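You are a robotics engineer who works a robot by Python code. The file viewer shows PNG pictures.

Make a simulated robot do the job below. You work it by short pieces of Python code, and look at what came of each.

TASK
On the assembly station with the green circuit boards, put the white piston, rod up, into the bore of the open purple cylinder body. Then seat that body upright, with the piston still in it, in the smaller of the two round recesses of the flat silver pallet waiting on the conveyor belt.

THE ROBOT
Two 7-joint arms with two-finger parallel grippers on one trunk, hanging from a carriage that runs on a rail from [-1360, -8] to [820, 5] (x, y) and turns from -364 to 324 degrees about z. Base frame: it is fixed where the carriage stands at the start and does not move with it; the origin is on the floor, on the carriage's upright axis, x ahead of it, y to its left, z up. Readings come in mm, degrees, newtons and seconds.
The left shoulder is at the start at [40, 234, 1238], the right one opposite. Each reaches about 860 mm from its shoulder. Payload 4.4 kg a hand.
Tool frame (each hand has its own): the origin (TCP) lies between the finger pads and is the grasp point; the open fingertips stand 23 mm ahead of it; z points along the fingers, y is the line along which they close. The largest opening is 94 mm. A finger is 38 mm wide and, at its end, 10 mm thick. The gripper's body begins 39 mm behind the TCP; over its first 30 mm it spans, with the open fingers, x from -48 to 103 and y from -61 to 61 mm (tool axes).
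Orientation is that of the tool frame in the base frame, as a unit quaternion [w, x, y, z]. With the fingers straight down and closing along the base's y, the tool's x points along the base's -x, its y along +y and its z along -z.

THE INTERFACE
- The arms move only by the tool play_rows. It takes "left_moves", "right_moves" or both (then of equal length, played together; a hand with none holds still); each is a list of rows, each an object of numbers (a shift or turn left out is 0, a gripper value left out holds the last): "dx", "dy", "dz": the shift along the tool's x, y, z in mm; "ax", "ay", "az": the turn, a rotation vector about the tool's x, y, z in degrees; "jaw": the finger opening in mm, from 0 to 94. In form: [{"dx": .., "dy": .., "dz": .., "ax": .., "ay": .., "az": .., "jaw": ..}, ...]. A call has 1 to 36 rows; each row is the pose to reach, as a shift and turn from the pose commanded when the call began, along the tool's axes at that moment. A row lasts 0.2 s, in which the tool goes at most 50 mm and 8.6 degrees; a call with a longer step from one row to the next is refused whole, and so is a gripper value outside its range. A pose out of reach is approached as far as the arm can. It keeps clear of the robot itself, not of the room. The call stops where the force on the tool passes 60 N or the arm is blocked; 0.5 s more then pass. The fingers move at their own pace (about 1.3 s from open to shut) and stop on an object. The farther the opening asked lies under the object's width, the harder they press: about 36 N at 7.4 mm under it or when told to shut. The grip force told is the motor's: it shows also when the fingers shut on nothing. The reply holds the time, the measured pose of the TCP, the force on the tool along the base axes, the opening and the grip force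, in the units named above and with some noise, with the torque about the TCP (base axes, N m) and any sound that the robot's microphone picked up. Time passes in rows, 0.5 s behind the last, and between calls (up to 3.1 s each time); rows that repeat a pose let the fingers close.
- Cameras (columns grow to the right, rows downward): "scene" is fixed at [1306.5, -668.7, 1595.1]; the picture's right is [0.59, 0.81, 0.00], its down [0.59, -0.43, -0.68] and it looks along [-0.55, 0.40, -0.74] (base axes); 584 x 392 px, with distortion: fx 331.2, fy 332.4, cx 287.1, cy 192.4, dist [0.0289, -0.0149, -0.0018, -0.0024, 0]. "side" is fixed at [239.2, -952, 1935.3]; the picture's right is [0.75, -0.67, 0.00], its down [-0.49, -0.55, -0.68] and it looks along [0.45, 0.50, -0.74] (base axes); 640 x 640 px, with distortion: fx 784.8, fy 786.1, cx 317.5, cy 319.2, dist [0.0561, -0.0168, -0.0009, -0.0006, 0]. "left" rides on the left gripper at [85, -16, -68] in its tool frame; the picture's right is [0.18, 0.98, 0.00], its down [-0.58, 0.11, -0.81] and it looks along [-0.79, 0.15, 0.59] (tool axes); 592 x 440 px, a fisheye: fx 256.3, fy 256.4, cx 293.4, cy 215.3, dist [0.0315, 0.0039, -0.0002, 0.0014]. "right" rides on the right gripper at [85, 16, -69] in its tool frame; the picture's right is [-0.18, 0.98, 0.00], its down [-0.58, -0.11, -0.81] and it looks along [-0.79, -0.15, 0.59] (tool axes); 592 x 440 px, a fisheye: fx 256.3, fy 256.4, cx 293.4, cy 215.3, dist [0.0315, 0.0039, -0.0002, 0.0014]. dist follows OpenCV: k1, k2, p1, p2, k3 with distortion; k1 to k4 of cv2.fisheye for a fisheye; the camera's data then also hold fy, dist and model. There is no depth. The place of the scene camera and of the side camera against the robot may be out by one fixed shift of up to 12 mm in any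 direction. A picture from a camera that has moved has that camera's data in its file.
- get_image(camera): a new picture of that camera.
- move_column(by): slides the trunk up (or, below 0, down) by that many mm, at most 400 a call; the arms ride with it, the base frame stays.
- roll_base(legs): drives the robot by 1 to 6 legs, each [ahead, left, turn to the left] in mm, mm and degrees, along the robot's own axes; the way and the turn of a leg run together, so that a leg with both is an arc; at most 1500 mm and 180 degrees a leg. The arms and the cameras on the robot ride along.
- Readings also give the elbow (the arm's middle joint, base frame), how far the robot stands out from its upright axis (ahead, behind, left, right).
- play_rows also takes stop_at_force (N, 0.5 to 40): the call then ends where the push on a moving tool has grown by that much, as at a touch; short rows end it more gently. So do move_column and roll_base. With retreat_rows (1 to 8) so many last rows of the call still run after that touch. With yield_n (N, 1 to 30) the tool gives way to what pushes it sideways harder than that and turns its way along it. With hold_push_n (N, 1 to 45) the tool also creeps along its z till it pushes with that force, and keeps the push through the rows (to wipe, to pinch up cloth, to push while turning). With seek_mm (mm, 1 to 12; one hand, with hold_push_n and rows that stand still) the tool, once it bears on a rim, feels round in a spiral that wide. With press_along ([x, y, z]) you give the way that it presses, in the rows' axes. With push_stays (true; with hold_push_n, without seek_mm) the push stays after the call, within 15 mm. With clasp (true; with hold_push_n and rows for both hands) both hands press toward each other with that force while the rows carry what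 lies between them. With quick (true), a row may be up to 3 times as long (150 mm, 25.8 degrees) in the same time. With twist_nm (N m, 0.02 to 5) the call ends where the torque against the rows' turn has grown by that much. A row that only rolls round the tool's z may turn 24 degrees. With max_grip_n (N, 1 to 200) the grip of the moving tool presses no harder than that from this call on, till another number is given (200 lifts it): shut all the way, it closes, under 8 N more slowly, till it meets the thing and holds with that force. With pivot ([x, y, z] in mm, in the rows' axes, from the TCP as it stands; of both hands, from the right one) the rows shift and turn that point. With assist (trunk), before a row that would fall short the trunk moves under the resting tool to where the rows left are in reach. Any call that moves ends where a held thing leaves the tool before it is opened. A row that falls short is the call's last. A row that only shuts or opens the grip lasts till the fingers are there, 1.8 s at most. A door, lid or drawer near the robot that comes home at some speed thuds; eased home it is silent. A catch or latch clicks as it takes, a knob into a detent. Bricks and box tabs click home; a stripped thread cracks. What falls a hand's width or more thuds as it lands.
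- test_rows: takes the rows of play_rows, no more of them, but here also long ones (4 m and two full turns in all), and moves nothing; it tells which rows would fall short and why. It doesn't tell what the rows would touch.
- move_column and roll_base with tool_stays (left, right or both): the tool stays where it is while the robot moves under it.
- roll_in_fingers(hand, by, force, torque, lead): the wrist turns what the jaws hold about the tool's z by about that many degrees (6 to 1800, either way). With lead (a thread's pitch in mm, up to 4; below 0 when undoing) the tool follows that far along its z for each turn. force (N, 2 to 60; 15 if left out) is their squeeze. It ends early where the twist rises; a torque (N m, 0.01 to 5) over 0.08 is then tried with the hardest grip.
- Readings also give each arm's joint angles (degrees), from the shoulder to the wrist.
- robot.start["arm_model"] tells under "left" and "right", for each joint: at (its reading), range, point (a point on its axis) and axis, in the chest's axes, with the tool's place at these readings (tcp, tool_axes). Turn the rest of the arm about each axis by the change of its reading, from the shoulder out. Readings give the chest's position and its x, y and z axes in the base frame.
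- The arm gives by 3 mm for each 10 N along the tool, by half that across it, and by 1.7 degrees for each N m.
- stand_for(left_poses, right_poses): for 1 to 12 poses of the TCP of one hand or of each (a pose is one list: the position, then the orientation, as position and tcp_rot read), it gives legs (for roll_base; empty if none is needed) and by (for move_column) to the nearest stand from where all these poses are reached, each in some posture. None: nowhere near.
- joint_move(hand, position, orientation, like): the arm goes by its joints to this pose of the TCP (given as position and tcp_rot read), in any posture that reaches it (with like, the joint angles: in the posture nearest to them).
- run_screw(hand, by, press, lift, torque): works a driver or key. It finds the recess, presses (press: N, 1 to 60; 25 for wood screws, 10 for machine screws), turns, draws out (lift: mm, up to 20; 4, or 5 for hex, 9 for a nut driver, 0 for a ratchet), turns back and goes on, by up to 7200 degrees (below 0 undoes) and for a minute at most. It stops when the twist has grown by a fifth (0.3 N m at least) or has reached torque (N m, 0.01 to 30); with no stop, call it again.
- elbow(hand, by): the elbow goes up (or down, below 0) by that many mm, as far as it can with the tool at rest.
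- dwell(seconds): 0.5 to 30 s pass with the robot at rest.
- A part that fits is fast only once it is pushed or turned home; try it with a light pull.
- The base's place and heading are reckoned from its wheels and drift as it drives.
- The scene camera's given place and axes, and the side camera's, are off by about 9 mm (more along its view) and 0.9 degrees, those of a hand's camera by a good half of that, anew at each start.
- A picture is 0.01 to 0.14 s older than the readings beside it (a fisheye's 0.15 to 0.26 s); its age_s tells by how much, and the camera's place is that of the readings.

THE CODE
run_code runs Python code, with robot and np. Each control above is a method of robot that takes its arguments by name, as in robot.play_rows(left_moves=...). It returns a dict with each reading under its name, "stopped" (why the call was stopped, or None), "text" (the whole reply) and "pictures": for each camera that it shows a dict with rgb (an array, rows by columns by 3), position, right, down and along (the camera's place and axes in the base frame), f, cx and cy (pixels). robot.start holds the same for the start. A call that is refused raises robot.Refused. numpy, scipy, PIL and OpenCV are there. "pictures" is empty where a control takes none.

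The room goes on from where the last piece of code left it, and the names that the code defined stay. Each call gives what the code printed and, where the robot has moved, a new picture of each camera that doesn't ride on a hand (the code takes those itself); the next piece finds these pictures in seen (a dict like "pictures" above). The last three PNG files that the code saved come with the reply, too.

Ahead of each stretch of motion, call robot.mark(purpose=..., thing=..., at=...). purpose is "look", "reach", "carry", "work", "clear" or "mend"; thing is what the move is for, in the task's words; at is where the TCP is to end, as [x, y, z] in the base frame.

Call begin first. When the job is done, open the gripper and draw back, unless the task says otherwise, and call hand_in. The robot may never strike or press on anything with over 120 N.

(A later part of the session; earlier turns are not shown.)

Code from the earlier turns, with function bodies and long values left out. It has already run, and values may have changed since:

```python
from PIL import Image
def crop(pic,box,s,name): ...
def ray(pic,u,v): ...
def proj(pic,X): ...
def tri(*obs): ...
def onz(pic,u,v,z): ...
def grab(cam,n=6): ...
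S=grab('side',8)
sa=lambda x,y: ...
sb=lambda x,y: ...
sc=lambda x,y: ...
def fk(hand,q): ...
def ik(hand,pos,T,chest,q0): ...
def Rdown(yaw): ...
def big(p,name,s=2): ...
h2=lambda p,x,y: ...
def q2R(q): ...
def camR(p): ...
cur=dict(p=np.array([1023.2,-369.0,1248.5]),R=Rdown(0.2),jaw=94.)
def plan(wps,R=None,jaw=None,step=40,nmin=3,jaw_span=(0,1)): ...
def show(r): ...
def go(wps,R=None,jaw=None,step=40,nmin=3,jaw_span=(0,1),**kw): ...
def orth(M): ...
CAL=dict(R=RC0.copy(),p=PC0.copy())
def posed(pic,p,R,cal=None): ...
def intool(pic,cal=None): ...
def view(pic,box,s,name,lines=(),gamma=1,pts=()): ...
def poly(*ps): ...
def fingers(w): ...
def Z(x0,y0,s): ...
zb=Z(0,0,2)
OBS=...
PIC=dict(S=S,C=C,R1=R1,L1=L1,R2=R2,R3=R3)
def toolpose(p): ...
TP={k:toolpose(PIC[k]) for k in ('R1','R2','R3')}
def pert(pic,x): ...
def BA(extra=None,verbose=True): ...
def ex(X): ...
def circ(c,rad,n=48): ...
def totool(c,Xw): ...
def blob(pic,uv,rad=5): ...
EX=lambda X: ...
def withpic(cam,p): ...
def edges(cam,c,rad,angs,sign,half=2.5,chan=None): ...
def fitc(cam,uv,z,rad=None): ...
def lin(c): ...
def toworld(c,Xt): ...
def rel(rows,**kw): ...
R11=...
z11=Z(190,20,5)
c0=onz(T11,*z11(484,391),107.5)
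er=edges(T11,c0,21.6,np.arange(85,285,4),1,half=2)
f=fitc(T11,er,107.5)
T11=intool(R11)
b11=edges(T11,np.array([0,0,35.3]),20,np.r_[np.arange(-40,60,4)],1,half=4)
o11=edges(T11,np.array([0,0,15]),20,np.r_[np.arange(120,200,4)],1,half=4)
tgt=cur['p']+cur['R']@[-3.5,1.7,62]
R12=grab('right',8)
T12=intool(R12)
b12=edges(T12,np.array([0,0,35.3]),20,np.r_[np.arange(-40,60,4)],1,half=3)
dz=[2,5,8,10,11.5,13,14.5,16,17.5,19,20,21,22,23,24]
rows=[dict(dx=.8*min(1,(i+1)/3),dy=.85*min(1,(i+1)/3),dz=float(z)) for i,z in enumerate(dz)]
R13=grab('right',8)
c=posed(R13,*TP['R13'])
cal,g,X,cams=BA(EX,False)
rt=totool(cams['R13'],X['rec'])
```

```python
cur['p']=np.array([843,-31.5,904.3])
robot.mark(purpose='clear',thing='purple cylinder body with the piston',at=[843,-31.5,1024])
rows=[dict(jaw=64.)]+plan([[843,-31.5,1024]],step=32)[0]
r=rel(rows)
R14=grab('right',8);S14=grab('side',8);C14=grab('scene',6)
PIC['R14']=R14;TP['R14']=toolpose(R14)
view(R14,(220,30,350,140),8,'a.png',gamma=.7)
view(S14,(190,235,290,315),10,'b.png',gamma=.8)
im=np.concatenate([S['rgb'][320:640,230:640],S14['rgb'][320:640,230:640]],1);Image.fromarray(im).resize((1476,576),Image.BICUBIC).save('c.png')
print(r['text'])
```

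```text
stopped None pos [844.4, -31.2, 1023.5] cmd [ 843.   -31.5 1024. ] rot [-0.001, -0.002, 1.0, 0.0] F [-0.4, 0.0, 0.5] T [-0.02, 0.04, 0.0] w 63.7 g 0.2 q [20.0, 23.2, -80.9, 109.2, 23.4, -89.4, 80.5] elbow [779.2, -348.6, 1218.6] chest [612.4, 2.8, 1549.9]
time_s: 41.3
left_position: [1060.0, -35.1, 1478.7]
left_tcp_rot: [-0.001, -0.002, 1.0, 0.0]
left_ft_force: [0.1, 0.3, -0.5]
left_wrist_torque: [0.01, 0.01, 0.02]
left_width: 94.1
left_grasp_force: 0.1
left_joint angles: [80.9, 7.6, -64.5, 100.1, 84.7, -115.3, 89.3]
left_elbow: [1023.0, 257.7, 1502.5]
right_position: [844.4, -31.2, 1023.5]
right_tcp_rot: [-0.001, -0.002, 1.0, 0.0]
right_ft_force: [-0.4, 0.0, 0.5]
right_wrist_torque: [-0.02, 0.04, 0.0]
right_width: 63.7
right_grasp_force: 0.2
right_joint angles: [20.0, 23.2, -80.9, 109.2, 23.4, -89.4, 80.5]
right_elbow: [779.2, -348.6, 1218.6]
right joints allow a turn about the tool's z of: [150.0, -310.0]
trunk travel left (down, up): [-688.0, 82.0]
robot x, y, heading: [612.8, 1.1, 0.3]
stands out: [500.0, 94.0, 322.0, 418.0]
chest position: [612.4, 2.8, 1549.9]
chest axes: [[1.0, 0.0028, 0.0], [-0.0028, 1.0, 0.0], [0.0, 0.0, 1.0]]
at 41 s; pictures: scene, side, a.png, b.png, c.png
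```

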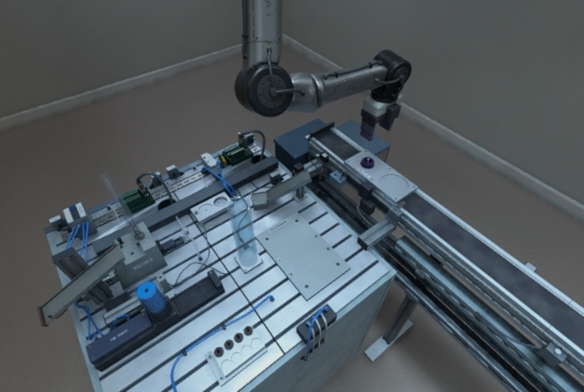

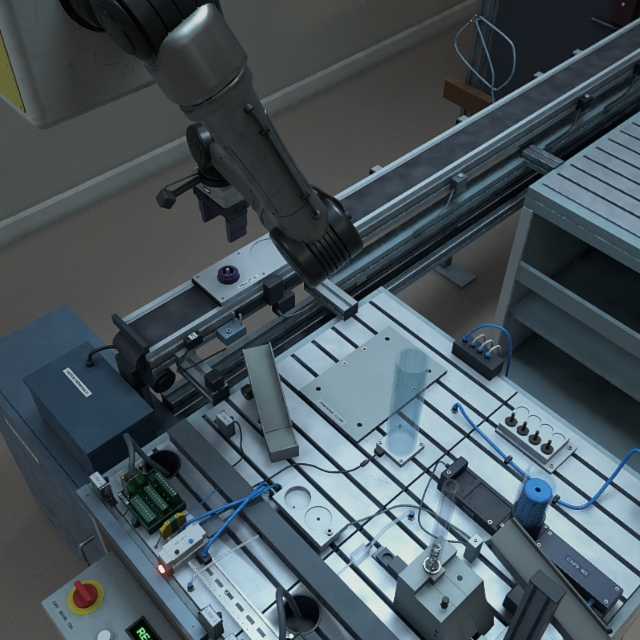

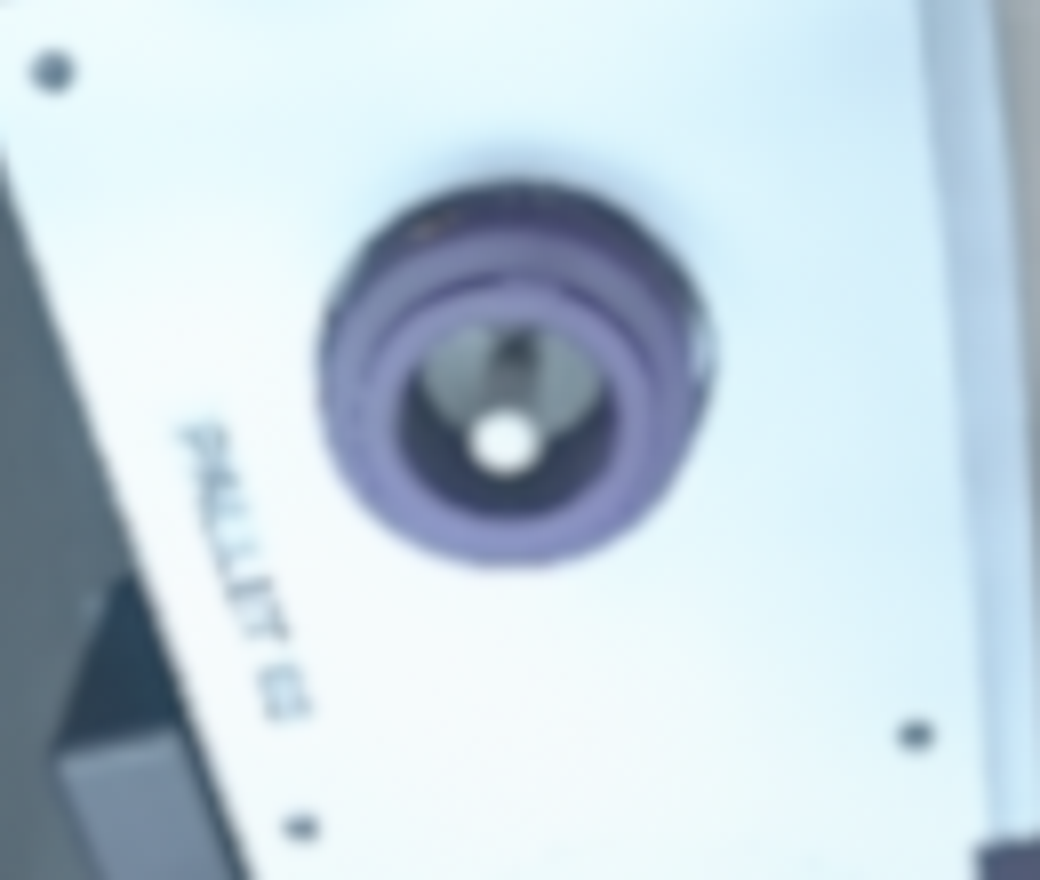

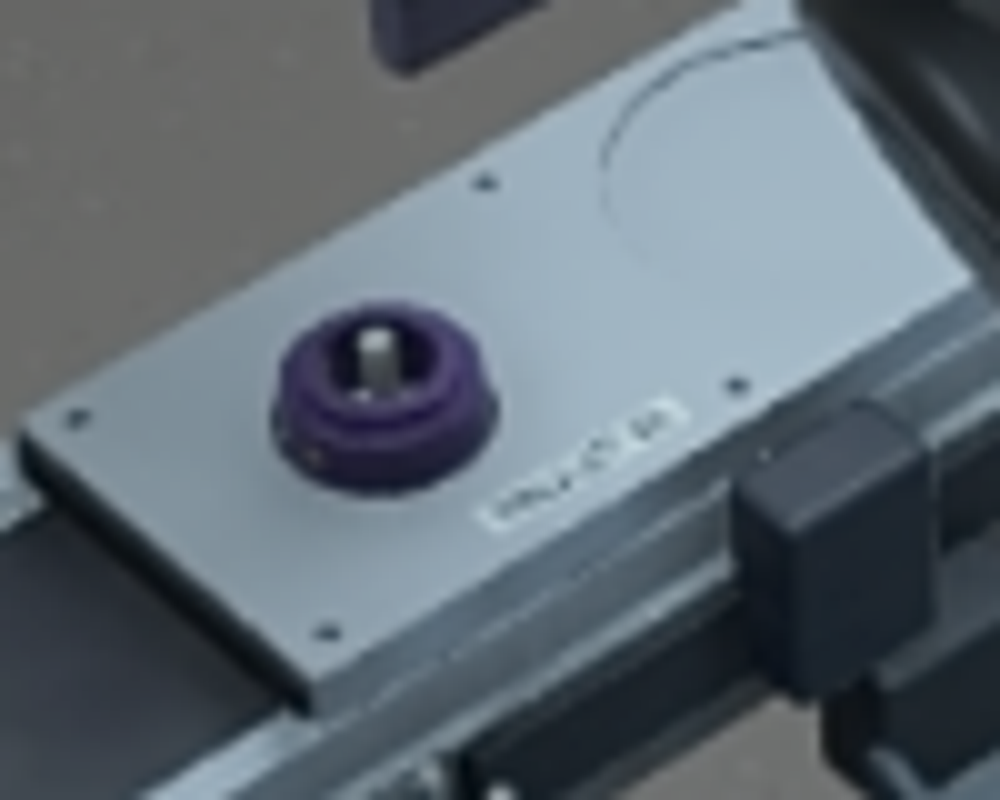

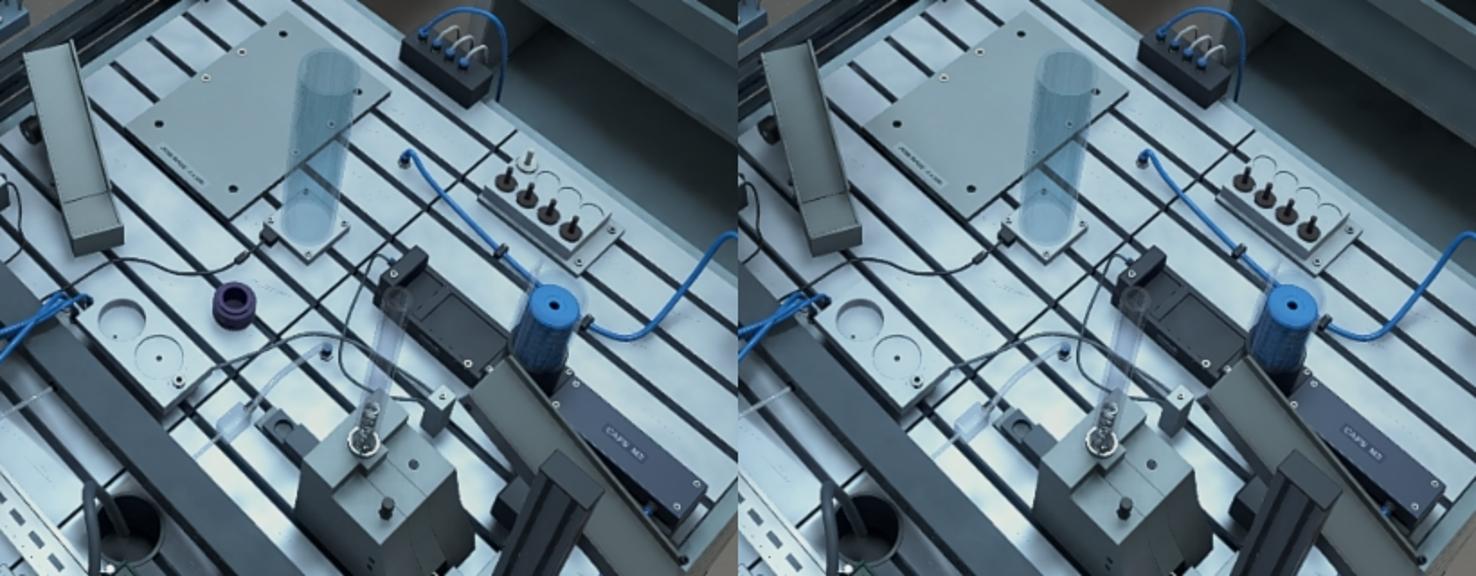

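Request:
hand_in()

```text
Handed in.
```

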